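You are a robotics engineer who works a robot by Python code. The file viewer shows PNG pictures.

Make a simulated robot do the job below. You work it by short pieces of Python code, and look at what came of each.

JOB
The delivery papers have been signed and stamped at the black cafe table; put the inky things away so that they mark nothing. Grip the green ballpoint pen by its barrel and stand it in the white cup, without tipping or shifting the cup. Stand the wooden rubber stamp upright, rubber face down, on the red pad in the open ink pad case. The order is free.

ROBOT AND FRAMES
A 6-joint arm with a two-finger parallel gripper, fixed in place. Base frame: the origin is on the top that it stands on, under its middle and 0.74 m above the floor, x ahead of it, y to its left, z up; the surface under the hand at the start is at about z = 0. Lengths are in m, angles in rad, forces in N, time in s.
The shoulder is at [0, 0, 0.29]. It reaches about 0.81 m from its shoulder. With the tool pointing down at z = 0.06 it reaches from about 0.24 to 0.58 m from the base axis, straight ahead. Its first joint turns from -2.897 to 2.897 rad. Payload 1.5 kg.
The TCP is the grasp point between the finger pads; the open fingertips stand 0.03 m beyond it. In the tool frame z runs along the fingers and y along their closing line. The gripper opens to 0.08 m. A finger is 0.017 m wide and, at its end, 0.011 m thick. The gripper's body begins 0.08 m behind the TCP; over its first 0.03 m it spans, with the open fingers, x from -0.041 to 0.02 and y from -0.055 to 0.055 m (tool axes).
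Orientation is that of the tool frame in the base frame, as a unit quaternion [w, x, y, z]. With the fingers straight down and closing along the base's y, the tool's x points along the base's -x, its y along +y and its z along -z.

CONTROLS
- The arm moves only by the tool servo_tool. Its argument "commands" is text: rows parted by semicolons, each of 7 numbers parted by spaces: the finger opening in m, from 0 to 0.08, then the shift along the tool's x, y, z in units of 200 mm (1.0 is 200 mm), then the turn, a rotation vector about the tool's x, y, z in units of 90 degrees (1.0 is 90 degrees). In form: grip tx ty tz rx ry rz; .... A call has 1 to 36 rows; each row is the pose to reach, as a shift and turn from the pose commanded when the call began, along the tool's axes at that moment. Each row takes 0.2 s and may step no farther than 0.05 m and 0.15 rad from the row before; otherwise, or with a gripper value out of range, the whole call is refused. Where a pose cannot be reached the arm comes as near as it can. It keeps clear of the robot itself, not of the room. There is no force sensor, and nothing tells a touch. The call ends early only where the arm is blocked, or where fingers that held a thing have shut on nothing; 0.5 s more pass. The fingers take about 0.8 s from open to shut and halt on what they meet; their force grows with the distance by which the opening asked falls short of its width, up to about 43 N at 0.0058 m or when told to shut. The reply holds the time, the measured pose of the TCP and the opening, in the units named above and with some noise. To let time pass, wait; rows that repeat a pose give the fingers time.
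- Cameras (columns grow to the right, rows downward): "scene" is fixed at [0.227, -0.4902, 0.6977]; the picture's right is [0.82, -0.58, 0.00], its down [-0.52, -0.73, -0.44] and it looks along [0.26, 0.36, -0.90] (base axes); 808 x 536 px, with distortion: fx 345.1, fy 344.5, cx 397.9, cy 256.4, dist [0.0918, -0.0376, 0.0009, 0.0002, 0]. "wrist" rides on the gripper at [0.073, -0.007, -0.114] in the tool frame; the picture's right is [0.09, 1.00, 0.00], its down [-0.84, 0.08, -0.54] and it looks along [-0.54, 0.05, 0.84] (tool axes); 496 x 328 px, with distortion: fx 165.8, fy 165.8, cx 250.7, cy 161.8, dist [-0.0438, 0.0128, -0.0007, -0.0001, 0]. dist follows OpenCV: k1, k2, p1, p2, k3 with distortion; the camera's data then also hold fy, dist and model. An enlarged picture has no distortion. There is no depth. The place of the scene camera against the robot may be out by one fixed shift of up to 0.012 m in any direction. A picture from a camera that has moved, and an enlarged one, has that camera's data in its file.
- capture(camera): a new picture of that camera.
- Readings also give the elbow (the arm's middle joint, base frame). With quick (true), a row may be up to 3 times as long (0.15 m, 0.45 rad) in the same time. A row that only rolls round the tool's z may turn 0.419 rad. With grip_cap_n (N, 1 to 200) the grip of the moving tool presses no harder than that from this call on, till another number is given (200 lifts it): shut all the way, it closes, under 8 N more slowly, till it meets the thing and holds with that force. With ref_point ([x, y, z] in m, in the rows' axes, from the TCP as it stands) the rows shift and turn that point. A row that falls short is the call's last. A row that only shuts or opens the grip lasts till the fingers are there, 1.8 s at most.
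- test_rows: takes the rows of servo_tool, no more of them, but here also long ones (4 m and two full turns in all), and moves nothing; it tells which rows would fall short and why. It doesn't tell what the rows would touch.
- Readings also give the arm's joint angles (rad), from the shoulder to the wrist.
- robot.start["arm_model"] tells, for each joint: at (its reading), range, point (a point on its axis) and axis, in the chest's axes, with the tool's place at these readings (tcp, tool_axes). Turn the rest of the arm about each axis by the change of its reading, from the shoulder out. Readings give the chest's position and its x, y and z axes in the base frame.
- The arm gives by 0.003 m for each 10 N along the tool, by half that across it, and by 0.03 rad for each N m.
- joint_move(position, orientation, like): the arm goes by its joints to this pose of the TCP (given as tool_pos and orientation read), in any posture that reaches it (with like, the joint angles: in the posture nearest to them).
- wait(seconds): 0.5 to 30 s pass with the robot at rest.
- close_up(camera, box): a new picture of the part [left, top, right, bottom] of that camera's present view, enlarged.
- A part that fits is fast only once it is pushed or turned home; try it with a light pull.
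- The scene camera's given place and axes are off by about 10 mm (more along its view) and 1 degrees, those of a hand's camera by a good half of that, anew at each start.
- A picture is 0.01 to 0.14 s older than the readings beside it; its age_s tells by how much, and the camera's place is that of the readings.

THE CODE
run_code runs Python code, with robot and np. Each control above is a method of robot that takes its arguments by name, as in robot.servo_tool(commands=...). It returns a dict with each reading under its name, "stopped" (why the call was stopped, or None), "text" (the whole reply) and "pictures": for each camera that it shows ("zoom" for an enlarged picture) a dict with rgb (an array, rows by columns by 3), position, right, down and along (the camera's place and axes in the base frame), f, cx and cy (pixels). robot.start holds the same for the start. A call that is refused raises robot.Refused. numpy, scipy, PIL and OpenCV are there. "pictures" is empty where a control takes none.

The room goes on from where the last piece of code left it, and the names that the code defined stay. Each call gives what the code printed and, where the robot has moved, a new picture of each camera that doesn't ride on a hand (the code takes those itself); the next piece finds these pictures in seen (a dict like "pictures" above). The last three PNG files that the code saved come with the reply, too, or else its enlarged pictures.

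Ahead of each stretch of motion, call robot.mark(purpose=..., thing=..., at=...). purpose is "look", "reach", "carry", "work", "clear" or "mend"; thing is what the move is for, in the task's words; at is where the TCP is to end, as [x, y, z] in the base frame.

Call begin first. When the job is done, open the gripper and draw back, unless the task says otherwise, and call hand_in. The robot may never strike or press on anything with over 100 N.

Request:
begin()

```text
The code runs in /workdir/runs/start0.
clock: 0.0
tool_pos: [0.3451, 0.0683, 0.2165]
orientation: [0.001, 0.0, 1.0, 0.0]
gripper_width: 0.08
joint angles: [-0.194, 0.25, 0.0, 1.915, -0.311, 1.145, -0.119]
elbow: [0.1018, 0.0201, 0.5712]
chest position: [0.0011, -0.0, 0.2894]
chest axes: [[1.0, 0.0, 0.0], [0.0, 1.0, 0.0], [0.0, 0.0, 1.0]]
at 0 s; pictures: scene
```

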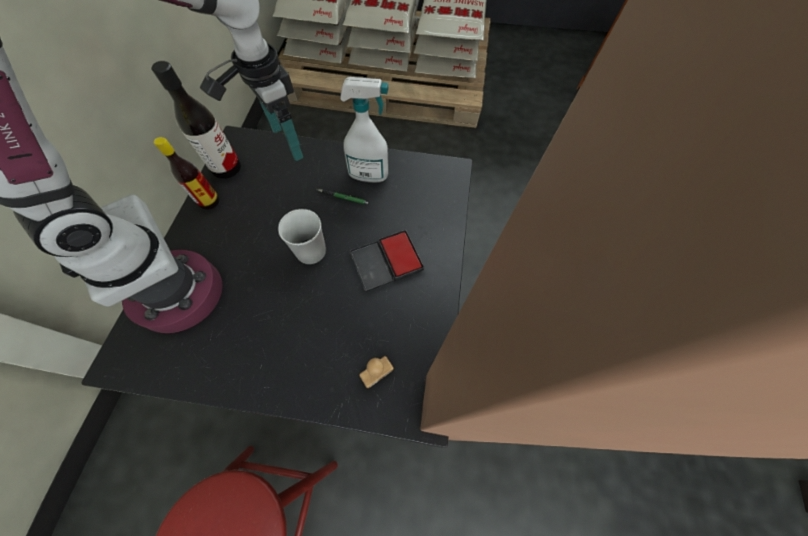

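```python
from PIL import Image
import cv2
print({k:v for k,v in robot.start.items() if k not in('pictures',)})
p=robot.start['pictures']['scene']
print({k:v for k,v in p.items() if k!='rgb'})
def sv(p,n): Image.fromarray(p['rgb']).save(n)
w=robot.capture(camera='wrist')['pictures']['wrist']; print({k:v for k,v in w.items() if k!='rgb'})
Image.fromarray(w['rgb']).resize((992,656),Image.LANCZOS).save('w.png')
z1=robot.close_up(camera='scene',box=[265,165,400,275])['pictures']['zoom']; sv(z1,'z1.png');print({k:v for k,v in z1.items() if k!='rgb'},z1['rgb'].shape)
z2=robot.close_up(camera='scene',box=[335,335,425,405])['pictures']['zoom']; sv(z2,'z2.png')
```

```text
{'stopped': None, 'text': 'clock: 0.0\ntool_pos: [0.3451, 0.0683, 0.2165]\norientation: [0.001, 0.0, 1.0, 0.0]\ngripper_width: 0.08\njoint angles: [-0.194, 0.25, 0.0, 1.915, -0.311, 1.145, -0.119]\nelbow: [0.1018, 0.0201, 0.5712]\nchest position: [0.0011, -0.0, 0.2894]\nchest axes: [[1.0, 0.0, 0.0], [0.0, 1.0, 0.0], [0.0, 0.0, 1.0]]', 'clock': 0.0, 'tool_pos': [0.3451, 0.0683, 0.2165], 'orientation': [0.001, 0.0, 1.0, 0.0], 'gripper_width': 0.08, 'joint angles': [-0.194, 0.25, 0.0, 1.915, -0.311, 1.145, -0.119], 'elbow': [0.1018, 0.0201, 0.5712], 'chest position': [0.0011, -0.0, 0.2894], 'chest axes': [[1.0, 0.0, 0.0], [0.0, 1.0, 0.0], [0.0, 0.0, 1.0]], 'arm_model': {'at': [-0.19338, 0.24871, 0.0, 1.9148, -0.31084, 1.14529, -0.11886], 'range': [[-2.86234, 2.86234], [-1.46608, 2.05949], [0.0, 0.0], [0.03491, 2.56563], [-2.86234, 2.86234], [-2.86234, 2.86234], [-3.00197, 3.00197]], 'point': [[0.0, 0.0, -0.1], [0.0, 0.0, 0.0], [0.0217, 0.0043, 0.0873], [0.101, 0.0198, 0.2834], [0.1904, 0.0373, 0.2583], [0.3454, 0.0676, 0.1519], [0.3455, 0.0677, 0.0819]], 'axis': [[0.0, 0.0, -1.0], [-0.1921, 0.9814, 0.0], [0.0, 0.0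, 0.0], [-0.1921, 0.9814, 0.0], [0.814, 0.1594, -0.5586], [0.1035, 0.8604, -0.4991], [0.0012, 0.0011, -1.0]], 'slides': [False, False, False, False, False, False, False], 'tcp': [0.3456, 0.0679, -0.0731], 'tool_axes': [[-1.0, 0.0002, -0.0012], [0.0002, 1.0, 0.0011], [0.0012, 0.0011, -1.0]]}}
{'position': array([ 0.227 , -0.4902,  0.6977]), 'right': array([ 0.8157, -0.5784,  0.    ]), 'down': array([-0.5189, -0.7318, -0.4419]), 'along': array([ 0.2556,  0.3605, -0.897 ]), 'f': 345.1, 'cx': 397.9, 'cy': 256.4, 'fy': 344.5, 'dist': array([ 0.0918, -0.0376,  0.0009,  0.0002,  0.    ]), 'model': 'radial', 'age_s': 0.09}
{'position': array([0.2716, 0.061 , 0.3316]), 'right': array([-9.160e-02,  9.958e-01, -7.000e-04]), 'down': array([0.8357, 0.0772, 0.5437]), 'along': array([ 0.5415,  0.0492, -0.8393]), 'f': 165.8, 'cx': 250.7, 'cy': 161.8, 'fy': 165.8, 'dist': array([-0.0438,  0.0128, -0.0007, -0.0001,  0.    ]), 'model': 'radial', 'age_s': 0.03}
{'position': array([ 0.227 , -0.4902,  0.6977]), 'right': array([ 0.8157, -0.5784,  0.    ]), 'down': array([-0.5189, -0.7318, -0.4419]), 'along': array([ 0.2556,  0.3605, -0.897 ]), 'f': 1694.7, 'cx': 721.2, 'cy': 447.1, 'age_s': 0.09} (539, 808, 3)
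at 0 s; pictures: w.png, z1.png, z2.png
```

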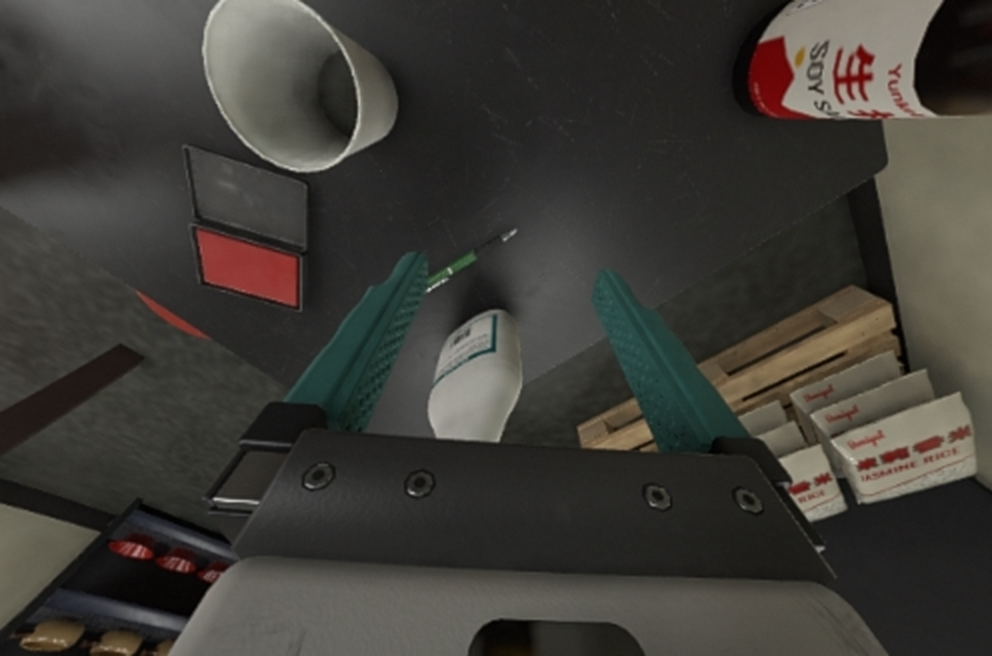

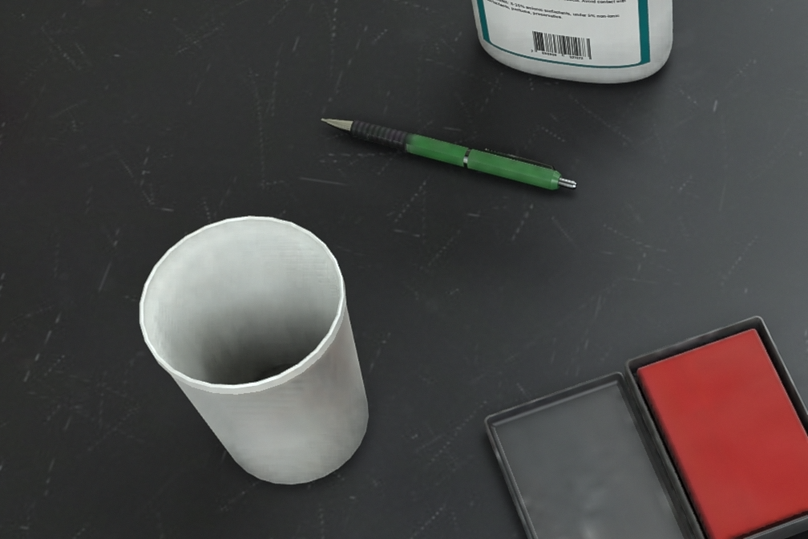

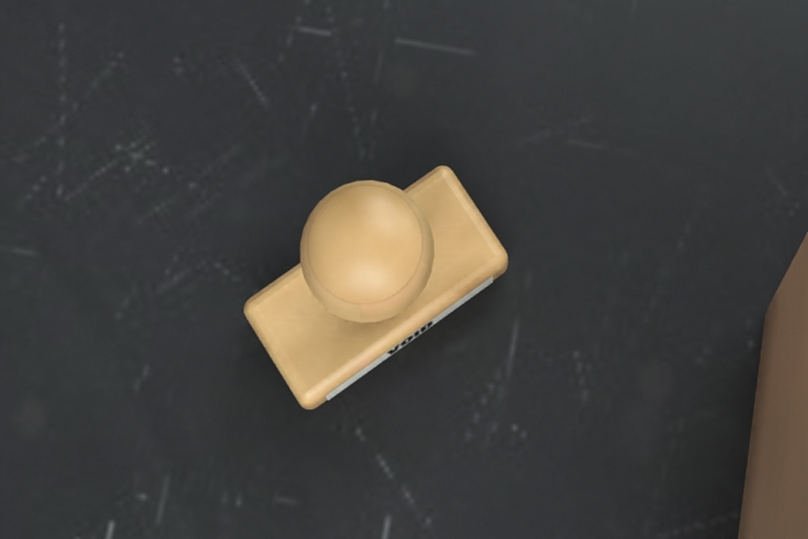

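```python
def ray(p,u,v):
    if 'dist' in p and p['dist'] is not None:
        K=np.array([[p['f'],0,p['cx']],[0,p.get('fy',p['f']),p['cy']],[0,0,1]])
        x,y=cv2.undistortPointsIter(np.array([[[u,v]]],float),K,np.array(p['dist'],float),None,None,(3,100,1e-9))[0,0]
    else:
        x,y=(u-p['cx'])/p['f'],(v-p['cy'])/p['f']
    d=np.array(p['right'])*x+np.array(p['down'])*y+np.array(p['along'])
    return np.array(p['position']),d/np.linalg.norm(d)
def onz(p,u,v,z=0):
    o,d=ray(p,u,v); return o+d*(z-o[2])/d[2]
def proj(p,X):
    X=np.array(X)-p['position']; x,y,z=X@p['right'],X@p['down'],X@p['along']; x/=z;y/=z
    if 'dist' in p:
        k1,k2,p1,p2,k3=p['dist']; r=x*x+y*y; s=1+k1*r+k2*r*r
        x,y=x*s+2*p1*x*y+p2*(r+2*x*x),y*s+p1*(r+2*y*y)+2*p2*x*y
    return np.array([p['cx']+p['f']*x,p['cy']+p.get('fy',p['f'])*y])
def tri(rs):
    A=np.zeros((3,3));b=np.zeros(3)
    for o,d in rs:
        M=np.eye(3)-np.outer(d,d);A+=M;b+=M@o
    X=np.linalg.solve(A,b)
    return X,[float(np.linalg.norm(np.cross(X-o,d))) for o,d in rs]
np.set_printoptions(precision=4,suppress=True)
S=robot.start['pictures']['scene']
print('pen tip',onz(z1,321,120,.005),'end',onz(z1,576,185,.005))
print('stamp',[onz(z2,*q,.025) for q in [(243,305),(445,163),(511,265),(308,412)]])
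for n,q in dict(t1=(82,383),t2=(447,444),t3=(472,159),t4=(226,126),spray=(366,175),soy=(224,167),sm=(206,200),b1=(422,430),b2=(427,375),base=(175,295)).items(): print(n,onz(S,*q))
w1=robot.close_up(camera='wrist',box=[80,0,220,95])['pictures']['zoom']; sv(w1,'w1.png')
w2=robot.close_up(camera='wrist',box=[195,95,285,160])['pictures']['zoom']; sv(w2,'w2.png')
w3=robot.close_up(camera='wrist',box=[60,65,200,160])['pictures']['zoom']; sv(w3,'w3.png')
```

```text
pen tip [0.3662 0.0545 0.005 ] end [ 0.4493 -0.0528  0.005 ]
stamp [array([ 0.2205, -0.3767,  0.025 ]), array([ 0.2779, -0.3772,  0.025 ]), array([ 0.2773, -0.4059,  0.025 ]), array([ 0.22  , -0.4055,  0.025 ])]
t1 [-0.1947 -0.0861 -0.    ]
t2 [ 0.2845 -0.5569  0.    ]
t3 [ 0.7451 -0.091   0.    ]
t4 [0.276  0.3751 0.    ]
spray [0.4932 0.0251 0.    ]
soy [0.2144 0.2483 0.    ]
sm [0.1392 0.178  0.    ]
b1 [ 0.2617 -0.5152  0.    ]
b2 [ 0.3249 -0.4481  0.    ]
base [-0.0032 -0.0149  0.    ]
at 0 s; pictures: w1.png, w2.png, w3.png
```

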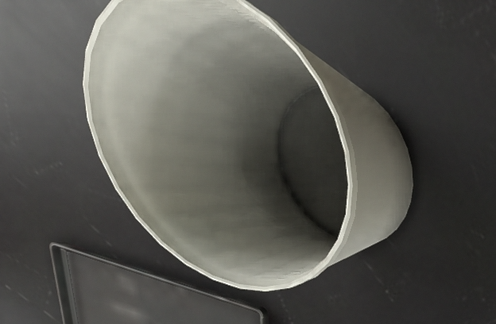

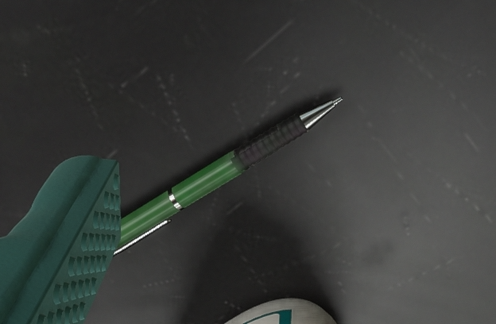

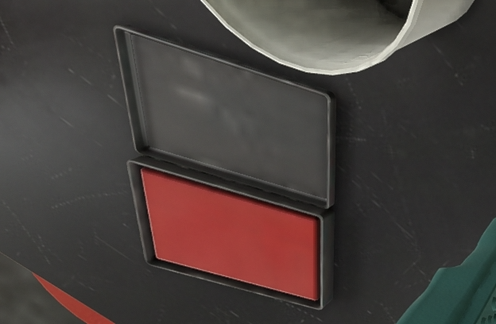

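```python
print('tip',onz(w2,342,99,.005),'ring',onz(w2,174,199,.0055),onz(z1,467,158,.0055),'grn',onz(w2,240,160,.0055),onz(z1,408,143,.0055))
print(tri([ray(w2,342,99),ray(z1,321,120)]),tri([ray(w2,174,199),ray(z1,467,158)]))
z3=robot.close_up(camera='scene',box=[335,220,440,300])['pictures']['zoom']; sv(z3,'z3.png')
z4=robot.close_up(camera='scene',box=[190,30,410,200])['pictures']['zoom']; sv(z4,'z4.png')
z5=robot.close_up(camera='scene',box=[235,90,340,170])['pictures']['zoom']; sv(z5,'z5.png')
print([onz(w3,*q,.01) for q in [(141,167),(319,220),(318,299),(156,258)]])
```

```text
tip [0.3694 0.086  0.005 ] ring [0.4188 0.0193 0.0055] [ 0.4138 -0.0082  0.0055] grn [0.3986 0.0466 0.0055] [0.3946 0.0166 0.0055]
(array([ 0.3782,  0.0887, -0.0368]), [0.0035910957973940244, 0.0035910957973938865]) (array([ 0.4268,  0.0147, -0.0242]), [0.004958932675686275, 0.004958932675686117])
[array([ 0.3933, -0.2334,  0.01  ]), array([ 0.4174, -0.137 ,  0.01  ]), array([ 0.4755, -0.1515,  0.01  ]), array([ 0.4538, -0.2485,  0.01  ])]
at 0 s; pictures: z3.png, z4.png, z5.png
```

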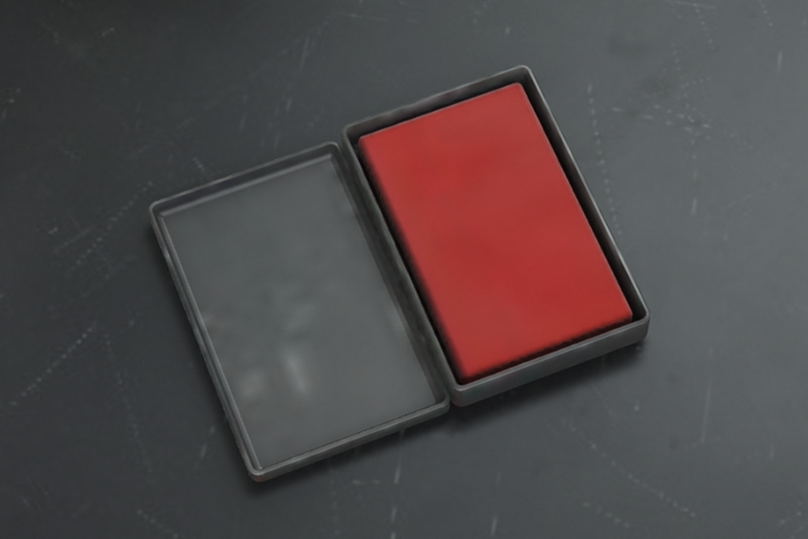

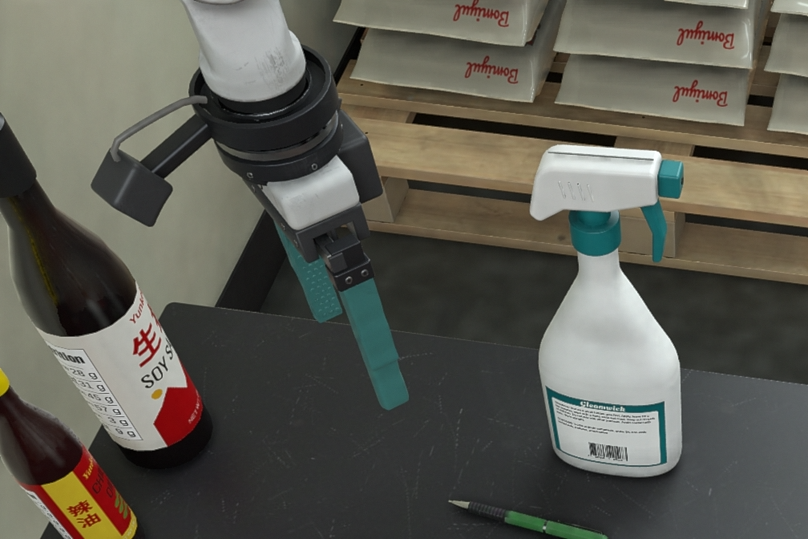

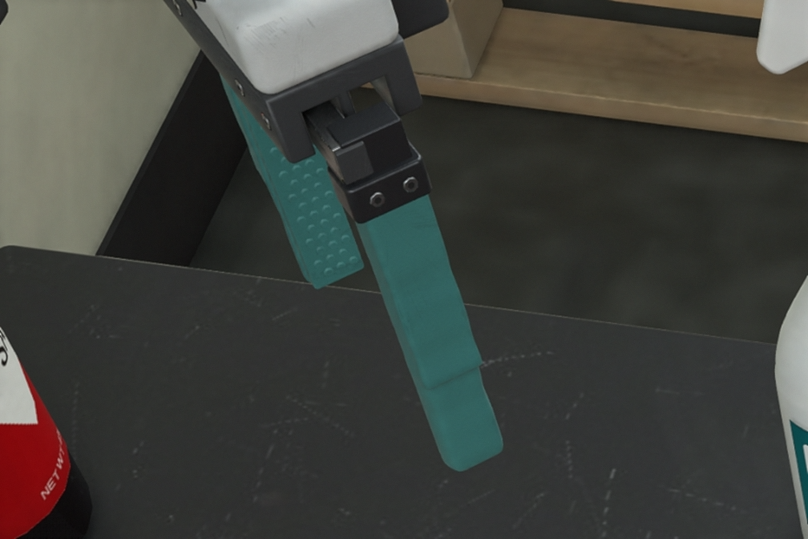

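```python
from scipy.spatial.transform import Rotation as Rot
def q2R(q): return Rot.from_quat([q[1],q[2],q[3],q[0]]).as_matrix()
def R2q(R): q=Rot.from_matrix(R).as_quat(); return [q[3],q[0],q[1],q[2]]
P0=np.array(robot.start['tool_pos']);R0=q2R(robot.start['orientation'])
def draw(p,pts,n,s=2,lines=()):
    im=cv2.resize(p['rgb'],None,fx=s,fy=s,interpolation=cv2.INTER_CUBIC)
    for X in pts:
        u=(proj(p,X)+.5)*s-.5; cv2.circle(im,(int(round(u[0])),int(round(u[1]))),2,(255,0,255),-1)
    Image.fromarray(im).save(n)
fp=[P0+R0@np.array([x,y,z]) for x in(-.0085,.0085) for y in(-.051,-.04,.04,.051) for z in (.03,)]+[P0+R0@np.array([x,y,z]) for x in(-.0085,.0085) for y in(-.04,.04) for z in (0,-.03)]
draw(z5,fp,'a.png',1.5)
w4=robot.close_up(camera='wrist',box=[130,100,380,265])['pictures']['zoom']
draw(w4,fp,'b.png',3)
z6=robot.close_up(camera='scene',box=[100,235,250,345])['pictures']['zoom']
draw(z6,[[r*np.cos(t),r*np.sin(t),0] for t in np.arange(0,6.28,.1) for r in (.1,)],'c.png',1.5)
```

```text
at 0 s; pictures: a.png, b.png, c.png
```

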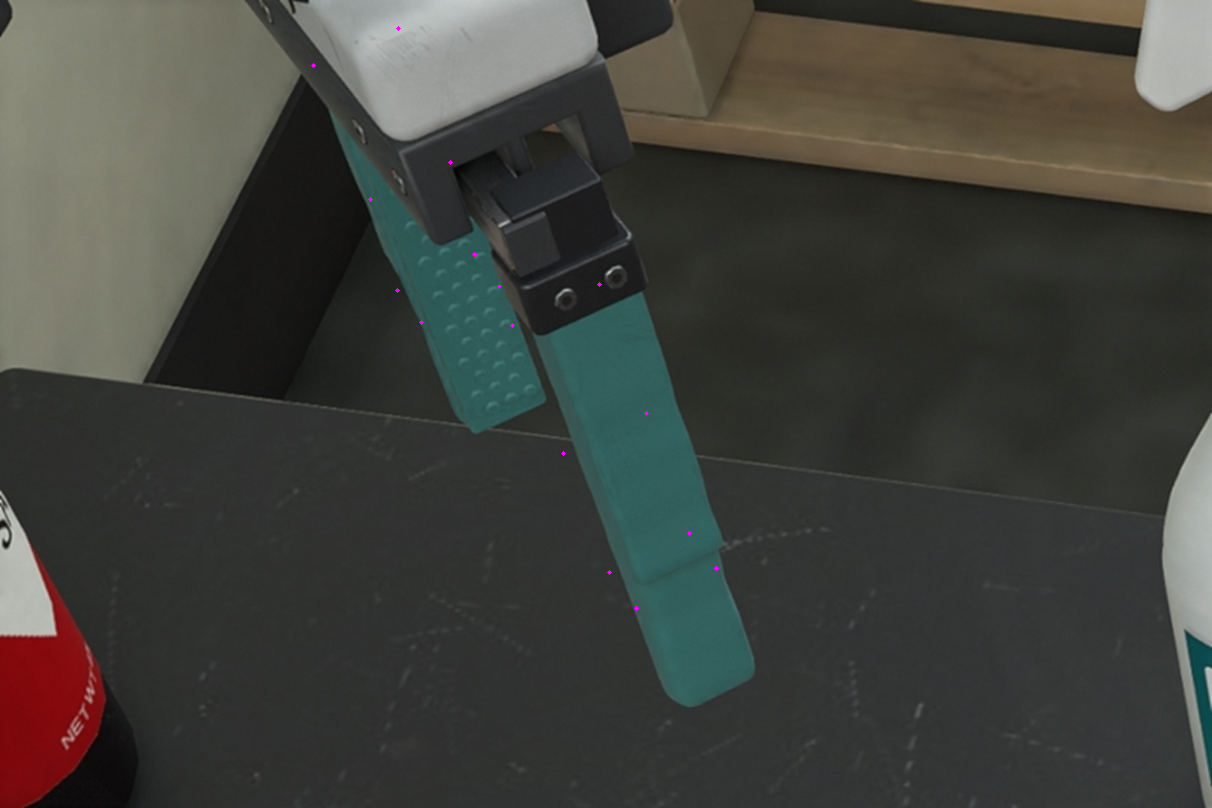

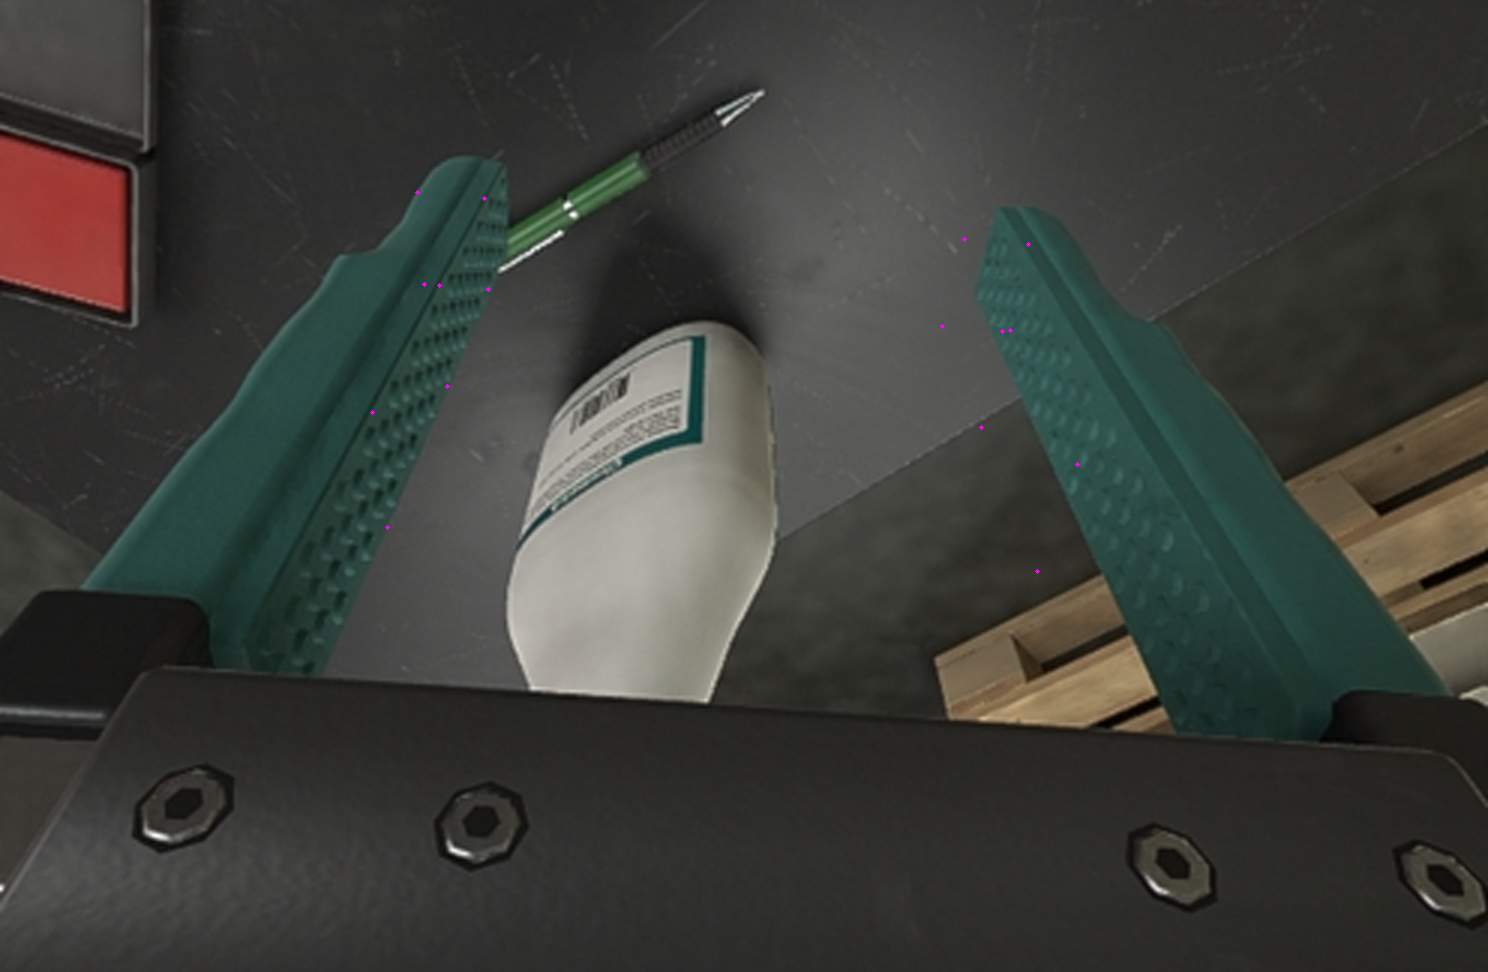

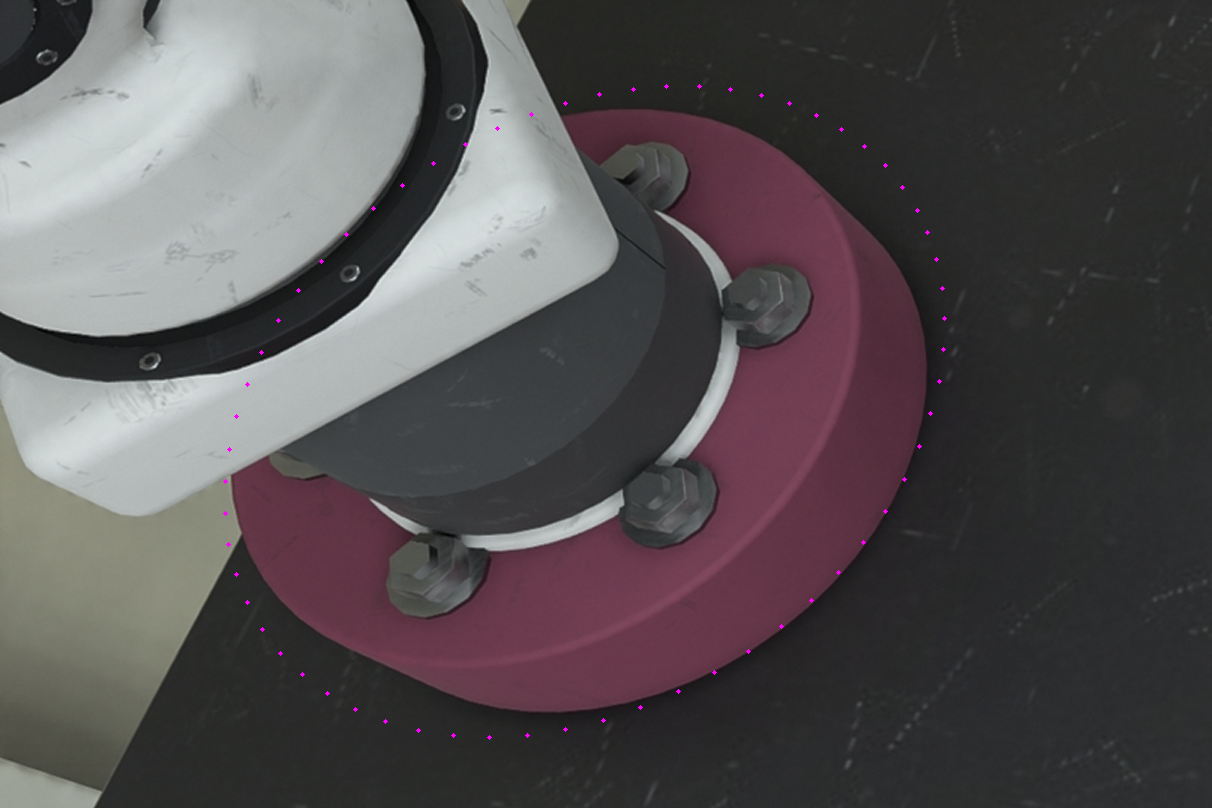

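```python
from scipy.optimize import least_squares
def axes(p): return np.array([p['right'],p['down'],p['along']]).T
def isscene(p): return np.linalg.norm(p['position']-S['position'])<1e-3
def corr(p,c=None):
    c=CAL if c is None else c
    d=c[:6] if isscene(p) else c[6:12]
    A=axes(p); q=dict(p); q['position']=p['position']+A@d[:3]; B=A@Rot.from_rotvec(d[3:]).as_matrix()
    q['right'],q['down'],q['along']=B.T; return q
def ang(p,X,uv):
    o,d=ray(p,*uv); e=np.array(X)-o; e/=np.linalg.norm(e); return np.cross(d,e)
def sc(u,v,s): return ((u+.5)/s-.5,(v+.5)/s-.5)
T=lambda v:P0+R0@np.array(v)
known=[(z5,T([.008,.04,.03]),sc(475,433,1.5),.0015),(z5,T([-.008,.04,.03]),sc(546,400,1.5),.0015),
(z5,T([.0085,-.05,.03]),sc(678,713,1.5),.003),(z5,T([-.0085,-.05,.03]),sc(758,676,1.5),.003),
(w4,T([.008,-.04,.03]),sc(503,161,3),.005),(w4,T([-.008,-.04,.03]),sc(509,245,3),.008),(w4,T([.008,.04,.03]),sc(997,208,3),.005),(w4,T([-.008,.04,.03]),sc(975,290,3),.005)]
# name: (obs list, z prior, sigma)
pts={'tip':([(w2,(342,99)),(z1,(321,120))],.005,.001),
'ring':([(w2,(174,199)),(z1,(467,158))],.007,.002),
'grn':([(w2,(240,160)),(z1,(408,143))],.007,.002),
'p1':([(w3,(141,167)),(z3,(464,381))],.012,.004),
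'p2':([(w3,(319,220)),(z3,(360,137))],.012,.004),
'p3':([(w3,(318,299)),(z3,(520,82))],.012,.004),
'p4':([(w3,(156,258)),(z3,(634,314))],.012,.004),
'l1':([(w3,(115,27)),(z3,(254,474))],.007,.003),
'l2':([(w3,(329,95)),(z3,(151,207))],.007,.003),
}
circ=[(z6,[sc(*q,1.5) for q in [(450,695),(500,708),(550,712),(600,708),(700,675),(800,607),(870,530),(915,440),(926,370),(915,300),(890,255)]],0),
(z6,[sc(*q,1.5) for q in [(232,490),(262,590),(330,645),(440,665),(560,648),(700,578),(800,470),(855,340),(850,240),(780,155),(700,118),(620,109)]],1)]
CAL=np.zeros(12)
def BA():
    global CAL,PT
    names=list(pts)
    def f(x):
        c=x[:12]; r=[c/np.array([.008,.008,.012,.012,.012,.012,.004,.004,.006,.007,.007,.007])]
        cache={}
        def C(p):
            if id(p) not in cache: cache[id(p)]=corr(p,c)
            return cache[id(p)]
        for p,X,uv,s in known: r.append(ang(C(p),X,uv)/s)
        for p,uvs,k in circ:
            r.append(np.array([(np.linalg.norm(onz(C(p),*uv,x[13]*k)[:2])-x[12])/.002 for uv in uvs]))
        for i,n in enumerate(names):
            X=x[14+3*i:17+3*i]; obs,z,s=pts[n]
            r.append([(X[2]-z)/s])
            for p,uv in obs:
                dist=np.linalg.norm(X-p['position'])
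                r.append(ang(C(p),X,uv)/(.0012 if isscene(p) else np.hypot(.0025,.0005/dist)))
        return np.concatenate(r)
    x0=np.r_[CAL,.09,.035,np.concatenate([onz(corr(pts[n][0][0][0]),*pts[n][0][0][1],pts[n][1]) for n in names])]
    s=least_squares(f,x0,x_scale=.01); CAL=s.x[:12]
    sd=np.sqrt(np.diag(np.linalg.inv(s.jac.T@s.jac)))
    PT={n:s.x[14+3*i:17+3*i] for i,n in enumerate(names)}
    print('cost',s.cost,'max',abs(s.fun).max(),'cal',CAL,s.x[12:14])
    for i,n in enumerate(names): print(n,PT[n],sd[14+3*i:17+3*i])
BA()
# cup
def fitcirc(obs,x0,zfix=None):
    def f(x):
        z=x[2] if zfix is None else zfix
        return [np.linalg.norm(onz(corr(p),*uv,z)[:2]-x[:2])-x[3] for p,uvs in obs for uv in uvs]
    s=least_squares(f,x0); return s.x,np.abs(s.fun).max()
rim=[(z1,[(140,310),(160,260),(200,228),(250,216),(300,227),(335,260),(345,295),(330,340),(290,372),(240,386),(190,378),(155,352)]),(w1,[(84,80),(93,35),(90,125),(115,187),(160,245),(205,275),(260,291),(300,284),(335,252),(355,190),(345,130),(320,78),(280,30)])]
print(fitcirc(rim,[.28,-.03,.1,.04]))
print(fitcirc([(z1,[(250,473),(290,485),(330,475),(360,445),(368,415)]),(w1,[(412,180),(405,215),(385,238),(402,135)])],[.28,-.03,0,.03],0))
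print('spray base',[onz(corr(z1),*q,.003) for q in [(480,45),(510,68),(560,80),(620,84),(660,70),(672,45)]])
print([onz(corr(w4),*sc(*q,3),.005) for q in [(570,395),(630,345),(700,320),(745,335),(768,375)]])
```

```text
cost 10.149348181246946 max 1.8162564210529 cal [-0.0008 -0.0003 -0.0218  0.0191  0.0013 -0.0039 -0.0034  0.0062  0.0038
  0.0044 -0.0048 -0.0072] [0.0847 0.044 ]
tip [0.3748 0.081  0.0051] [0.0012 0.0012 0.0009]
ring [0.4239 0.0146 0.0072] [0.0013 0.0013 0.0015]
grn [0.4041 0.0414 0.0064] [0.0012 0.0012 0.0015]
p1 [ 0.4011 -0.2399  0.0108] [0.0015 0.0016 0.0019]
p2 [ 0.4249 -0.1423  0.0108] [0.0014 0.0014 0.0017]
p3 [ 0.4835 -0.1565  0.0109] [0.0015 0.0016 0.0018]
p4 [ 0.4615 -0.2532  0.0122] [0.0017 0.0017 0.0019]
l1 [ 0.3268 -0.2262  0.007 ] [0.0014 0.0014 0.0017]
l2 [ 0.3509 -0.1218  0.0065] [0.0012 0.0013 0.0016]
(array([ 0.2786, -0.0669,  0.1078,  0.0427]), np.float64(0.0011435034176976513))
(array([ 0.2778, -0.0672,  0.    ,  0.034 ]), np.float64(0.0004489357928112586))
spray base [array([0.4695, 0.078 , 0.003 ]), array([0.4744, 0.0553, 0.003 ]), array([0.4919, 0.033 , 0.003 ]), array([0.5166, 0.0124, 0.003 ]), array([0.5394, 0.008 , 0.003 ]), array([0.5544, 0.0184, 0.003 ])]
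[array([0.5102, 0.0148, 0.005 ]), array([0.483 , 0.0388, 0.005 ]), array([0.4685, 0.0661, 0.005 ]), array([0.4737, 0.0847, 0.005 ]), array([0.4919, 0.0962, 0.005 ])]
at 0 s; pictures: none, as the robot has not moved
```

```python
def onplane(p,uv,X,n):
    o,d=ray(p,*uv); return o+d*((X-o)@n)/(d@n)
for q in [(450,160),(425,180),(378,252),(338,258),(290,320),(220,415),(85,585),(1040,210),(1065,228),(1120,308),(1165,328),(1200,380),(1400,630),(1445,690),(240,660),(1290,730)]:
    print(R0.T@(onplane(corr(w4),sc(*q,3),T([.0075,0,0]),R0[:,0])-P0),end=' ')
print()
zc=corr(z1)
end=onz(zc,576,185,.0055); tip=PT['tip']; print('end',end,np.linalg.norm(end-tip),'clip',np.linalg.norm(onz(zc,484,148,.007)-tip),'ring',np.linalg.norm(PT['ring']-tip))
AM=robot.start['arm_model']; CH=np.array([0,0,.2894]); J=[0,1,3,4,5,6]
def FK(q,all=False):
    R=np.eye(3);t=np.zeros(3);ps=[]
    for i in range(7):
        a=np.array(AM['axis'][i]);p=np.array(AM['point'][i]); ps.append(R@p+t+CH)
        if i==2: continue
        Ri=Rot.from_rotvec(a/np.linalg.norm(a)*(q[i]-AM['at'][i])).as_matrix()
        t=t+R@(p-Ri@p);R=R@Ri
    out=R@np.array(AM['tcp'])+t+CH,R@np.array(AM['tool_axes']).T
    return (*out,ps) if all else out
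lo=np.array(AM['range'])[J,0];hi=np.array(AM['range'])[J,1]
def IK(P,R,q0):
    q=np.array(q0,float)
    def f(x):
        q[J]=x;p,r=FK(q);return np.r_[p-P,.2*Rot.from_matrix(r@R.T).as_rotvec()]
    s=least_squares(f,np.clip(q[J],lo+1e-4,hi-1e-4),bounds=(lo,hi));q[J]=s.x;return q.copy(),np.linalg.norm(s.fun)
Z=np.array([0,0,1.])
def Rtool(az,tilt):
    # az: heading of tool x (deg); tilt>0: fingers lean toward that heading
    h=np.array([np.cos(np.radians(az)),np.sin(np.radians(az)),0]);a=np.radians(tilt)
    z=-Z*np.cos(a)+h*np.sin(a);x=h*np.cos(a)+Z*np.sin(a);return np.array([x,np.cross(z,x),z]).T
u=tip-end;u[2]=0;u/=np.linalg.norm(u);azp=np.degrees(np.arctan2(u[1],u[0]));print(azp)
q0=robot.start['joint angles']
for a in(30,35,40,45):
    R=Rtool(azp,a);G=tip-u*.08;G[2]=.007;print(a,IK(G-.03*R[:,2],R,q0))
for az in (127,110,90,70,50,0):
  for t in (-30,-40):
    R=Rtool(az,t);q,e=IK(np.array([.278,-.067,.09])-.03*R[:,2],R,q0);print(az,t,q,round(e,4))
z7=robot.close_up(camera='scene',box=[310,178,376,214])['pictures']['zoom']; sv(z7,'a.png')
w5=robot.close_up(camera='wrist',box=[0,0,150,280])['pictures']['zoom']; draw(w5,[],'b.png',2)
print(proj(corr(w),[.325,-.43,0]),proj(corr(w),[.26,-.38,0]))
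```

```text
[ 0.0075 -0.049   0.0297] [ 0.0075 -0.0505  0.0208] [ 0.0075 -0.05   -0.0041] [ 0.0075 -0.0542 -0.0067] [ 0.0075 -0.0542 -0.0225] [ 0.0075 -0.0538 -0.0409] [ 0.0075 -0.0541 -0.0634] [0.0075 0.0481 0.0319] [0.0075 0.0503 0.0252] [ 0.0075  0.05   -0.0012] [ 0.0075  0.0545 -0.0058] [ 0.0075  0.0538 -0.0185] [ 0.0075  0.0548 -0.0578] [ 0.0075  0.0547 -0.0641] [ 0.0075 -0.0398 -0.0694] [ 0.0075  0.039  -0.0691] 
end [ 0.4607 -0.0312  0.0055] 0.14126269549867435 clip 0.08860554279213705 ring 0.08259604755321713
127.45273335693544
30 (array([ 0.1657,  1.11  ,  0.    ,  1.2075, -0.0589,  1.4776,  0.1299]), np.float64(5.761217740760527e-08))
35 (array([ 0.1903,  1.1847,  0.    ,  1.0918, -0.0883,  1.6311,  0.0548]), np.float64(1.7305467627239297e-11))
40 (array([ 0.2122,  1.2689,  0.    ,  0.9608, -0.1299,  1.7973, -0.0211]), np.float64(3.449840702355814e-09))
45 (array([ 0.2316,  1.3665,  0.    ,  0.8057, -0.1887,  1.9846, -0.1035]), np.float64(1.4550859720887048e-11))
127 -30 [-0.1734  0.2646  0.      2.5656 -1.5066  0.5499  2.2615] 0.0119
127 -40 [-0.3512  0.3836  0.      2.5656 -1.7037  0.7844  2.5336] 0.0219
110 -30 [-0.2213  0.3115  0.      2.498  -1.3211  0.6668  2.3327] 0.0
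110 -40 [-0.3734  0.4132  0.      2.5086 -1.5174  0.8516  2.5861] 0.0
90 -30 [-0.2141  0.396   0.      2.328  -1.0491  0.844   2.2801] 0.0
90 -40 [-0.3353  0.5005  0.      2.2919 -1.1919  1.0126  2.4333] 0.0
70 -30 [-0.1627  0.4785  0.      2.1612 -0.8777  1.022   2.2898] 0.0
70 -40 [-0.2548  0.591   0.      2.083  -0.9985  1.2038  2.3616] 0.0
50 -30 [-0.085   0.5527  0.      2.011  -0.7566  1.1846  2.3419] 0.0
50 -40 [-0.1516  0.6757  0.      1.8947 -0.8733  1.3922  2.349 ] 0.0
0 -30 [-0.0088  0.5511  0.      2.0657 -0.6011  1.0365 -3.002 ] 0.0823
0 -40 [-0.0235  0.6417  0.      1.9752 -0.6299  1.1785 -3.002 ] 0.1012
[-35.5794  54.5535] [-42.5709   3.597 ]
at 0 s; pictures: a.png, b.png
```

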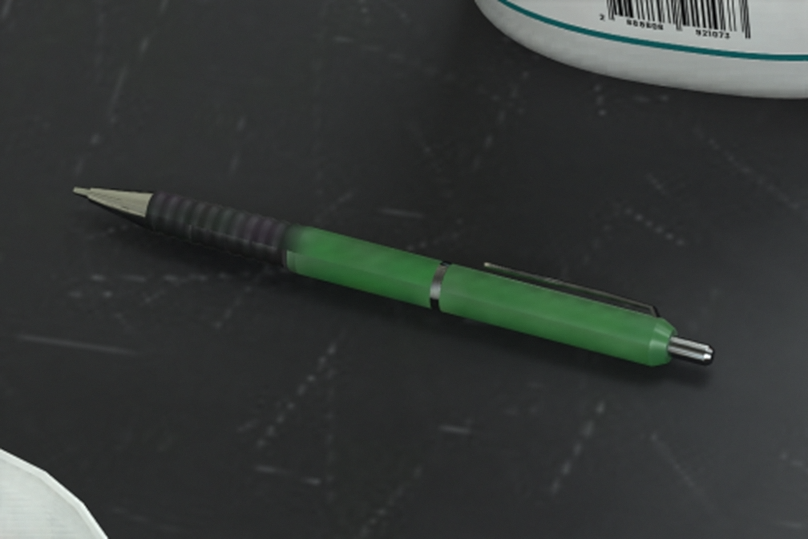

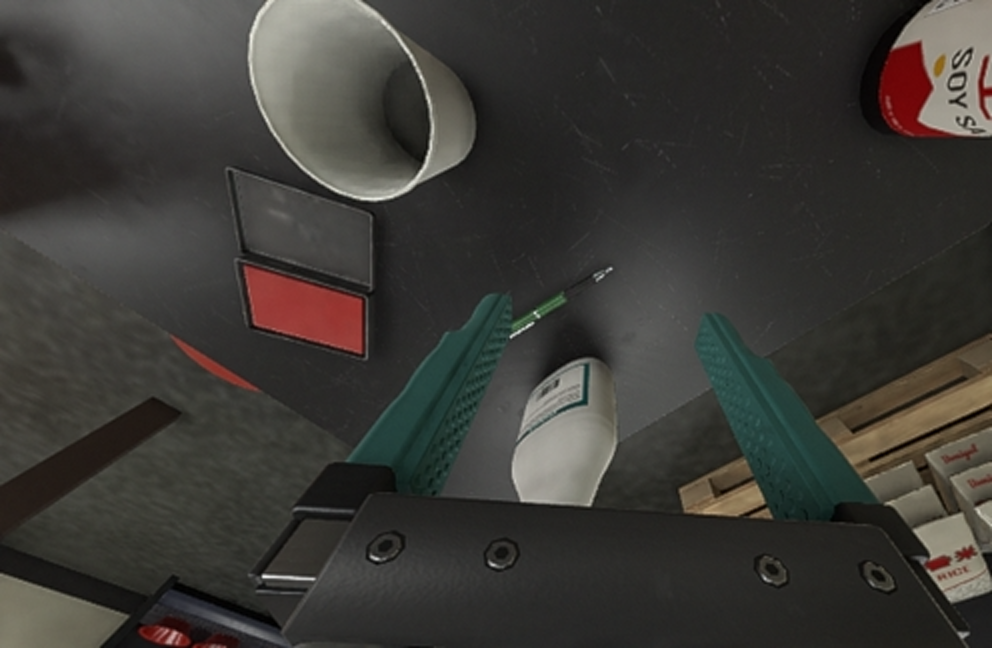

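```python
from scipy.spatial.transform import Slerp
from scipy.interpolate import CubicSpline
n=np.array([u[1],-u[0],0]); BC=np.array([.513,.052,0])
print('spray head',[onplane(corr(z4),q,BC,n) for q in [(531,215),(545,150),(683,165),(660,260),(540,340),(680,370)]])
CUP=np.array([.278,-.067,0])
obst={'spray':np.array([BC+u*.056*np.cos(t)+n*.032*np.sin(t)+Z*z for t in np.arange(0,6.28,.3) for z in np.arange(0,.141,.02)]+[BC+u*s+n*k+Z*z for s in np.arange(-.06,.046,.015) for k in(-.018,.018) for z in np.arange(.16,.261,.02)]),
'cup':np.array([CUP+[.043*np.cos(t),.043*np.sin(t),z] for t in np.arange(0,6.28,.1) for z in(.108,)]),
'soy':np.array([[.225+r*np.cos(t),.275+r*np.sin(t),z] for t in np.arange(0,6.28,.3) for z,r in[(.05,.042),(.1,.042),(.15,.042),(.19,.04),(.24,.02),(.3,.02)]])}
def dbox(X,l,h): return np.linalg.norm(np.maximum(0,np.maximum(np.array(l)-X,X-np.array(h))),axis=1).min()
def dseg(X,a,b,r):
    t=np.clip((X-a)@(b-a)/((b-a)@(b-a)),0,1);return (np.linalg.norm(X-a-t[:,None]*(b-a),axis=1)-r).min()
def check(path,q,show=True):
    for P,R,g in path:
        qn,e=IK(P,R,q);dq=abs(qn-np.array(q)).max();q=qn;ps=FK(q,True)[2];s=''
        for k,X in obst.items():
            Y=(X-P)@R
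            d=[dbox(Y,[-.0085,-g/2-.011,-.005],[.0085,g/2+.011,.03]),dbox(Y,[-.01,-g/2-.016,-.08],[.01,g/2+.016,-.005]),dbox(Y,[-.045,-.057,-.16],[.04,.057,-.078]),dbox(Y,[.04,-.035,-.16],[.10,.025,-.098]),dseg(X,P-.15*R[:,2],ps[5],.055),dseg(X,ps[3],ps[5],.055)]
            s+=f' {k} {min(d):.3f}({np.argmin(d)})'
        if show: print(P.round(3),q[J].round(2),f'e{e:.3f} dq{dq:.2f}',s)
    return q
cmdP,cmdR,cmdG=P0.copy(),R0.copy(),.08; Q=list(q0)
def rows(path):
    out=[];pp,pr=cmdP,cmdR
    for P,R,g in path:
        assert np.linalg.norm(P-pp)<.0499 and Rot.from_matrix(pr.T@R).magnitude()<.1495,(np.linalg.norm(P-pp),Rot.from_matrix(pr.T@R).magnitude())
        pp,pr=P,R
        out.append(' '.join(f'{v:.5f}' for v in [g,*(cmdR.T@(P-cmdP)/.2),*(Rot.from_matrix(cmdR.T@R).as_rotvec()/(np.pi/2))]))
    return '; '.join(out)
def go(path,**k):
    global cmdP,cmdR,cmdG,Q,last
    last=r=robot.servo_tool(commands=rows(path),**k); cmdP,cmdR,cmdG=path[-1]; Q=r['joint angles']
    print(r['text'],'\nstopped',r['stopped'],'err',np.array(r['tool_pos'])-cmdP,Rot.from_matrix(q2R(r['orientation'])@cmdR.T).as_rotvec()); return r
def ease(t,k=.25):
    v=1/(1-k); t=np.clip(t,0,1)
    return v*t*t/(2*k) if t<k else (1-v*(1-t)**2/(2*k) if t>1-k else v*(t-k/2))
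def bez(ps,s):
    ps=[np.array(p,float) for p in ps]
    while len(ps)>1: ps=[a*(1-s)+b*s for a,b in zip(ps,ps[1:])]
    return ps[0]
def slerp(A,B,s): return A@Rot.from_rotvec(Rot.from_matrix(A.T@B).as_rotvec()*s).as_matrix()
def curve(ps,R,g,N,rs=(0,1),gs=(0,1),start=None):
    P_,R_,g_=start or (cmdP,cmdR,cmdG); out=[]
    for i in range(1,N+1):
        t=i/N
        out.append((bez([P_]+list(ps),ease(t)),slerp(R_,R,ease((t-rs[0])/(rs[1]-rs[0]))),g_+(g-g_)*np.clip((t-gs[0])/(gs[1]-gs[0]),0,1)))
    return out
Rg=Rtool(azp,45); corner=np.array([-.0085,0,.03])
G=tip-u*.080;G[2]=.0008; Pg=G-Rg@corner
pre=Pg+Z*.04
path=curve([[.39,-.01,.16],pre],Rg,.036,12)
check(path,Q); print(robot.test_rows(commands=rows(path+[(Pg,Rg,.036)]))['text'])
```

```text
spray head [array([0.4872, 0.0857, 0.2145]), array([0.4974, 0.0723, 0.265 ]), array([0.5516, 0.0016, 0.2747]), array([0.541 , 0.0155, 0.2014]), array([0.4813, 0.0934, 0.1037]), array([0.5479, 0.0064, 0.1069])]
[0.347 0.065 0.214] [-0.18  0.26  1.9  -0.3   1.16 -0.12] e0.000 dq0.01  spray 0.085(2) cup 0.097(0) soy 0.154(2)
[0.352 0.057 0.208] [-0.14  0.31  1.87 -0.29  1.19 -0.15] e0.000 dq0.05  spray 0.073(2) cup 0.089(0) soy 0.166(1)
[0.36  0.045 0.197] [-0.08  0.39  1.8  -0.26  1.26 -0.17] e0.000 dq0.08  spray 0.052(2) cup 0.077(0) soy 0.183(0)
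[0.37  0.032 0.182] [-0.01  0.49  1.71 -0.24  1.34 -0.19] e0.000 dq0.10  spray 0.030(2) cup 0.066(0) soy 0.200(0)
[0.38  0.022 0.167] [ 0.04  0.59  1.61 -0.23  1.43 -0.2 ] e0.000 dq0.11  spray 0.025(2) cup 0.057(0) soy 0.216(0)
[0.389 0.013 0.151] [ 0.09  0.7   1.5  -0.22  1.53 -0.2 ] e0.000 dq0.11  spray 0.021(2) cup 0.054(0) soy 0.231(0)
[0.399 0.008 0.134] [ 0.13  0.81  1.39 -0.21  1.63 -0.19] e0.000 dq0.11  spray 0.017(2) cup 0.058(0) soy 0.243(0)
[0.409 0.004 0.116] [ 0.16  0.93  1.27 -0.21  1.73 -0.17] e0.000 dq0.12  spray 0.019(2) cup 0.067(0) soy 0.253(0)
[0.418 0.003 0.098] [ 0.19  1.05  1.14 -0.2   1.83 -0.15] e0.000 dq0.13  spray 0.019(2) cup 0.075(1) soy 0.263(0)
[0.426 0.004 0.081] [ 0.21  1.15  1.02 -0.19  1.92 -0.12] e0.000 dq0.12  spray 0.013(2) cup 0.086(1) soy 0.269(0)
[0.431 0.005 0.071] [ 0.22  1.22  0.94 -0.19  1.98 -0.11] e0.000 dq0.08  spray 0.009(2) cup 0.094(1) soy 0.271(0)
[0.433 0.005 0.068] [ 0.22  1.24  0.92 -0.19  2.   -0.1 ] e0.000 dq0.03  spray 0.007(2) cup 0.094(2) soy 0.271(0)
every row is in reach
at 0 s; pictures: scene
```

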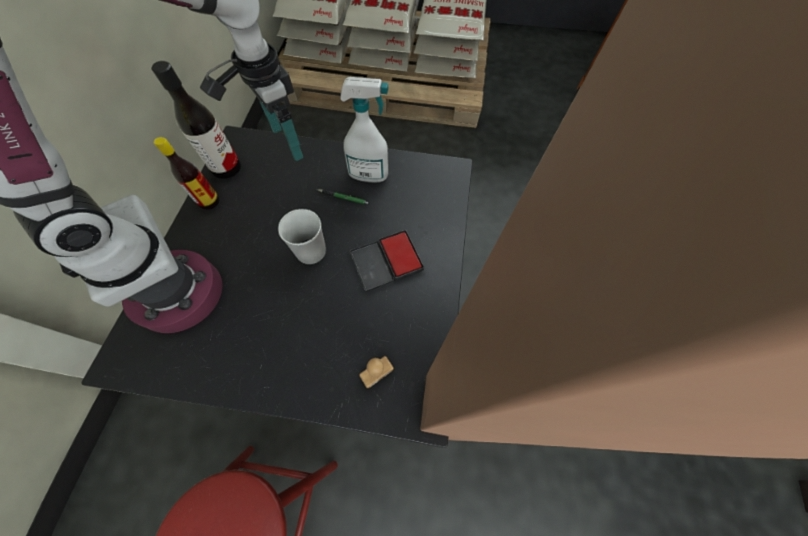

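```python
obst['spray']=np.vstack([obst['spray'],[BC+u*s+n*k+Z*.28 for s in np.arange(-.07,.04,.015) for k in(-.018,.018)]])
pre=Pg+Z*.028-u*.018-n*.003
path=curve([[.375,-.015,.175],[.42,-.025,.10],pre],Rg,.036,13,gs=(0,.6))
check(path+[(Pg,Rg,.036)],Q)
```

```text
[0.347 0.064 0.215] [-0.18  0.26  1.91 -0.31  1.15 -0.13] e0.000 dq0.01  spray 0.085(2) cup 0.097(0) soy 0.155(2)
[0.351 0.053 0.208] [-0.13  0.3   1.88 -0.29  1.18 -0.16] e0.000 dq0.05  spray 0.075(2) cup 0.088(0) soy 0.169(2)
[0.359 0.037 0.197] [-0.06  0.37  1.82 -0.27  1.23 -0.19] e0.000 dq0.07  spray 0.055(2) cup 0.075(0) soy 0.191(0)
[0.369 0.02  0.181] [ 0.01  0.47  1.73 -0.25  1.31 -0.22] e0.000 dq0.10  spray 0.038(2) cup 0.061(0) soy 0.212(3)
[0.38  0.006 0.164] [ 0.07  0.58  1.63 -0.24  1.39 -0.24] e0.000 dq0.11  spray 0.033(2) cup 0.053(0) soy 0.231(3)
[ 0.391 -0.004  0.146] [ 0.12  0.69  1.52 -0.23  1.48 -0.24] e0.000 dq0.11  spray 0.028(2) cup 0.051(0) soy 0.244(3)
[ 0.402 -0.011  0.128] [ 0.15  0.81  1.4  -0.23  1.58 -0.23] e0.000 dq0.12  spray 0.024(2) cup 0.058(0) soy 0.257(3)
[ 0.412 -0.015  0.11 ] [ 0.18  0.93  1.27 -0.23  1.68 -0.22] e0.000 dq0.13  spray 0.026(2) cup 0.070(0) soy 0.271(3)
[ 0.422 -0.016  0.093] [ 0.21  1.05  1.13 -0.24  1.8  -0.2 ] e0.000 dq0.14  spray 0.027(2) cup 0.078(1) soy 0.279(5)
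[ 0.431 -0.015  0.076] [ 0.23  1.17  0.98 -0.24  1.91 -0.18] e0.000 dq0.14  spray 0.023(2) cup 0.089(1) soy 0.279(5)
[ 0.437 -0.013  0.065] [ 0.24  1.26  0.87 -0.25  2.01 -0.16] e0.000 dq0.12  spray 0.016(2) cup 0.095(2) soy 0.280(5)
[ 0.44  -0.011  0.058] [ 0.25  1.31  0.79 -0.25  2.07 -0.15] e0.000 dq0.07  spray 0.012(2) cup 0.096(2) soy 0.281(5)
[ 0.441 -0.011  0.056] [ 0.25  1.33  0.77 -0.25  2.09 -0.14] e0.000 dq0.02  spray 0.012(2) cup 0.097(2) soy 0.281(5)
[0.433 0.005 0.028] [ 0.22  1.34  0.86 -0.16  1.94 -0.09] e0.000 dq0.14  spray 0.007(2) cup 0.084(2) soy 0.274(0)
at 0 s; pictures: none, as the robot has not moved
```

```python
robot.mark(purpose='reach',thing='green ballpoint pen',at=Pg.tolist())
go(path)
wa=robot.capture(camera='wrist')['pictures']['wrist']; draw(corr(wa),[PT['tip'],PT['ring'],PT['grn'],end],'a.png',2)
wb=robot.close_up(camera='wrist',box=[170,50,340,165])['pictures']['zoom']; draw(corr(wb),[PT['tip'],PT['ring'],PT['grn'],end],'b.png',2)
za=robot.close_up(camera='scene',box=[300,140,435,230])['pictures']['zoom']
Pa,Ra=np.array(last['tool_pos']),q2R(last['orientation'])
draw(corr(za),[Pa+Ra@np.array([x,y,.03]) for x in(-.0085,.0085) for y in(-.029,-.018,.018)],'c.png',1.5)
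```

```text
clock: 3.0
tool_pos: [0.4414, -0.0104, 0.0555]
orientation: [-0.342, 0.409, 0.829, 0.168]
gripper_width: 0.0359
joint angles: [0.25, 1.333, 0.0, 0.766, -0.255, 2.087, -0.143]
elbow: [0.2889, -0.0733, 0.3313]
joints allow a turn about the tool's z of: [3.142, -2.793]
chest position: [0.0011, -0.0, 0.2894]
chest axes: [[1.0, 0.0, 0.0], [0.0, 1.0, 0.0], [0.0, 0.0, 1.0]] 
stopped None err [ 0.0001  0.0003 -0.0005] [-0.0035 -0.0011  0.001 ]
at 3 s; pictures: scene, a.png, b.png, c.png
```

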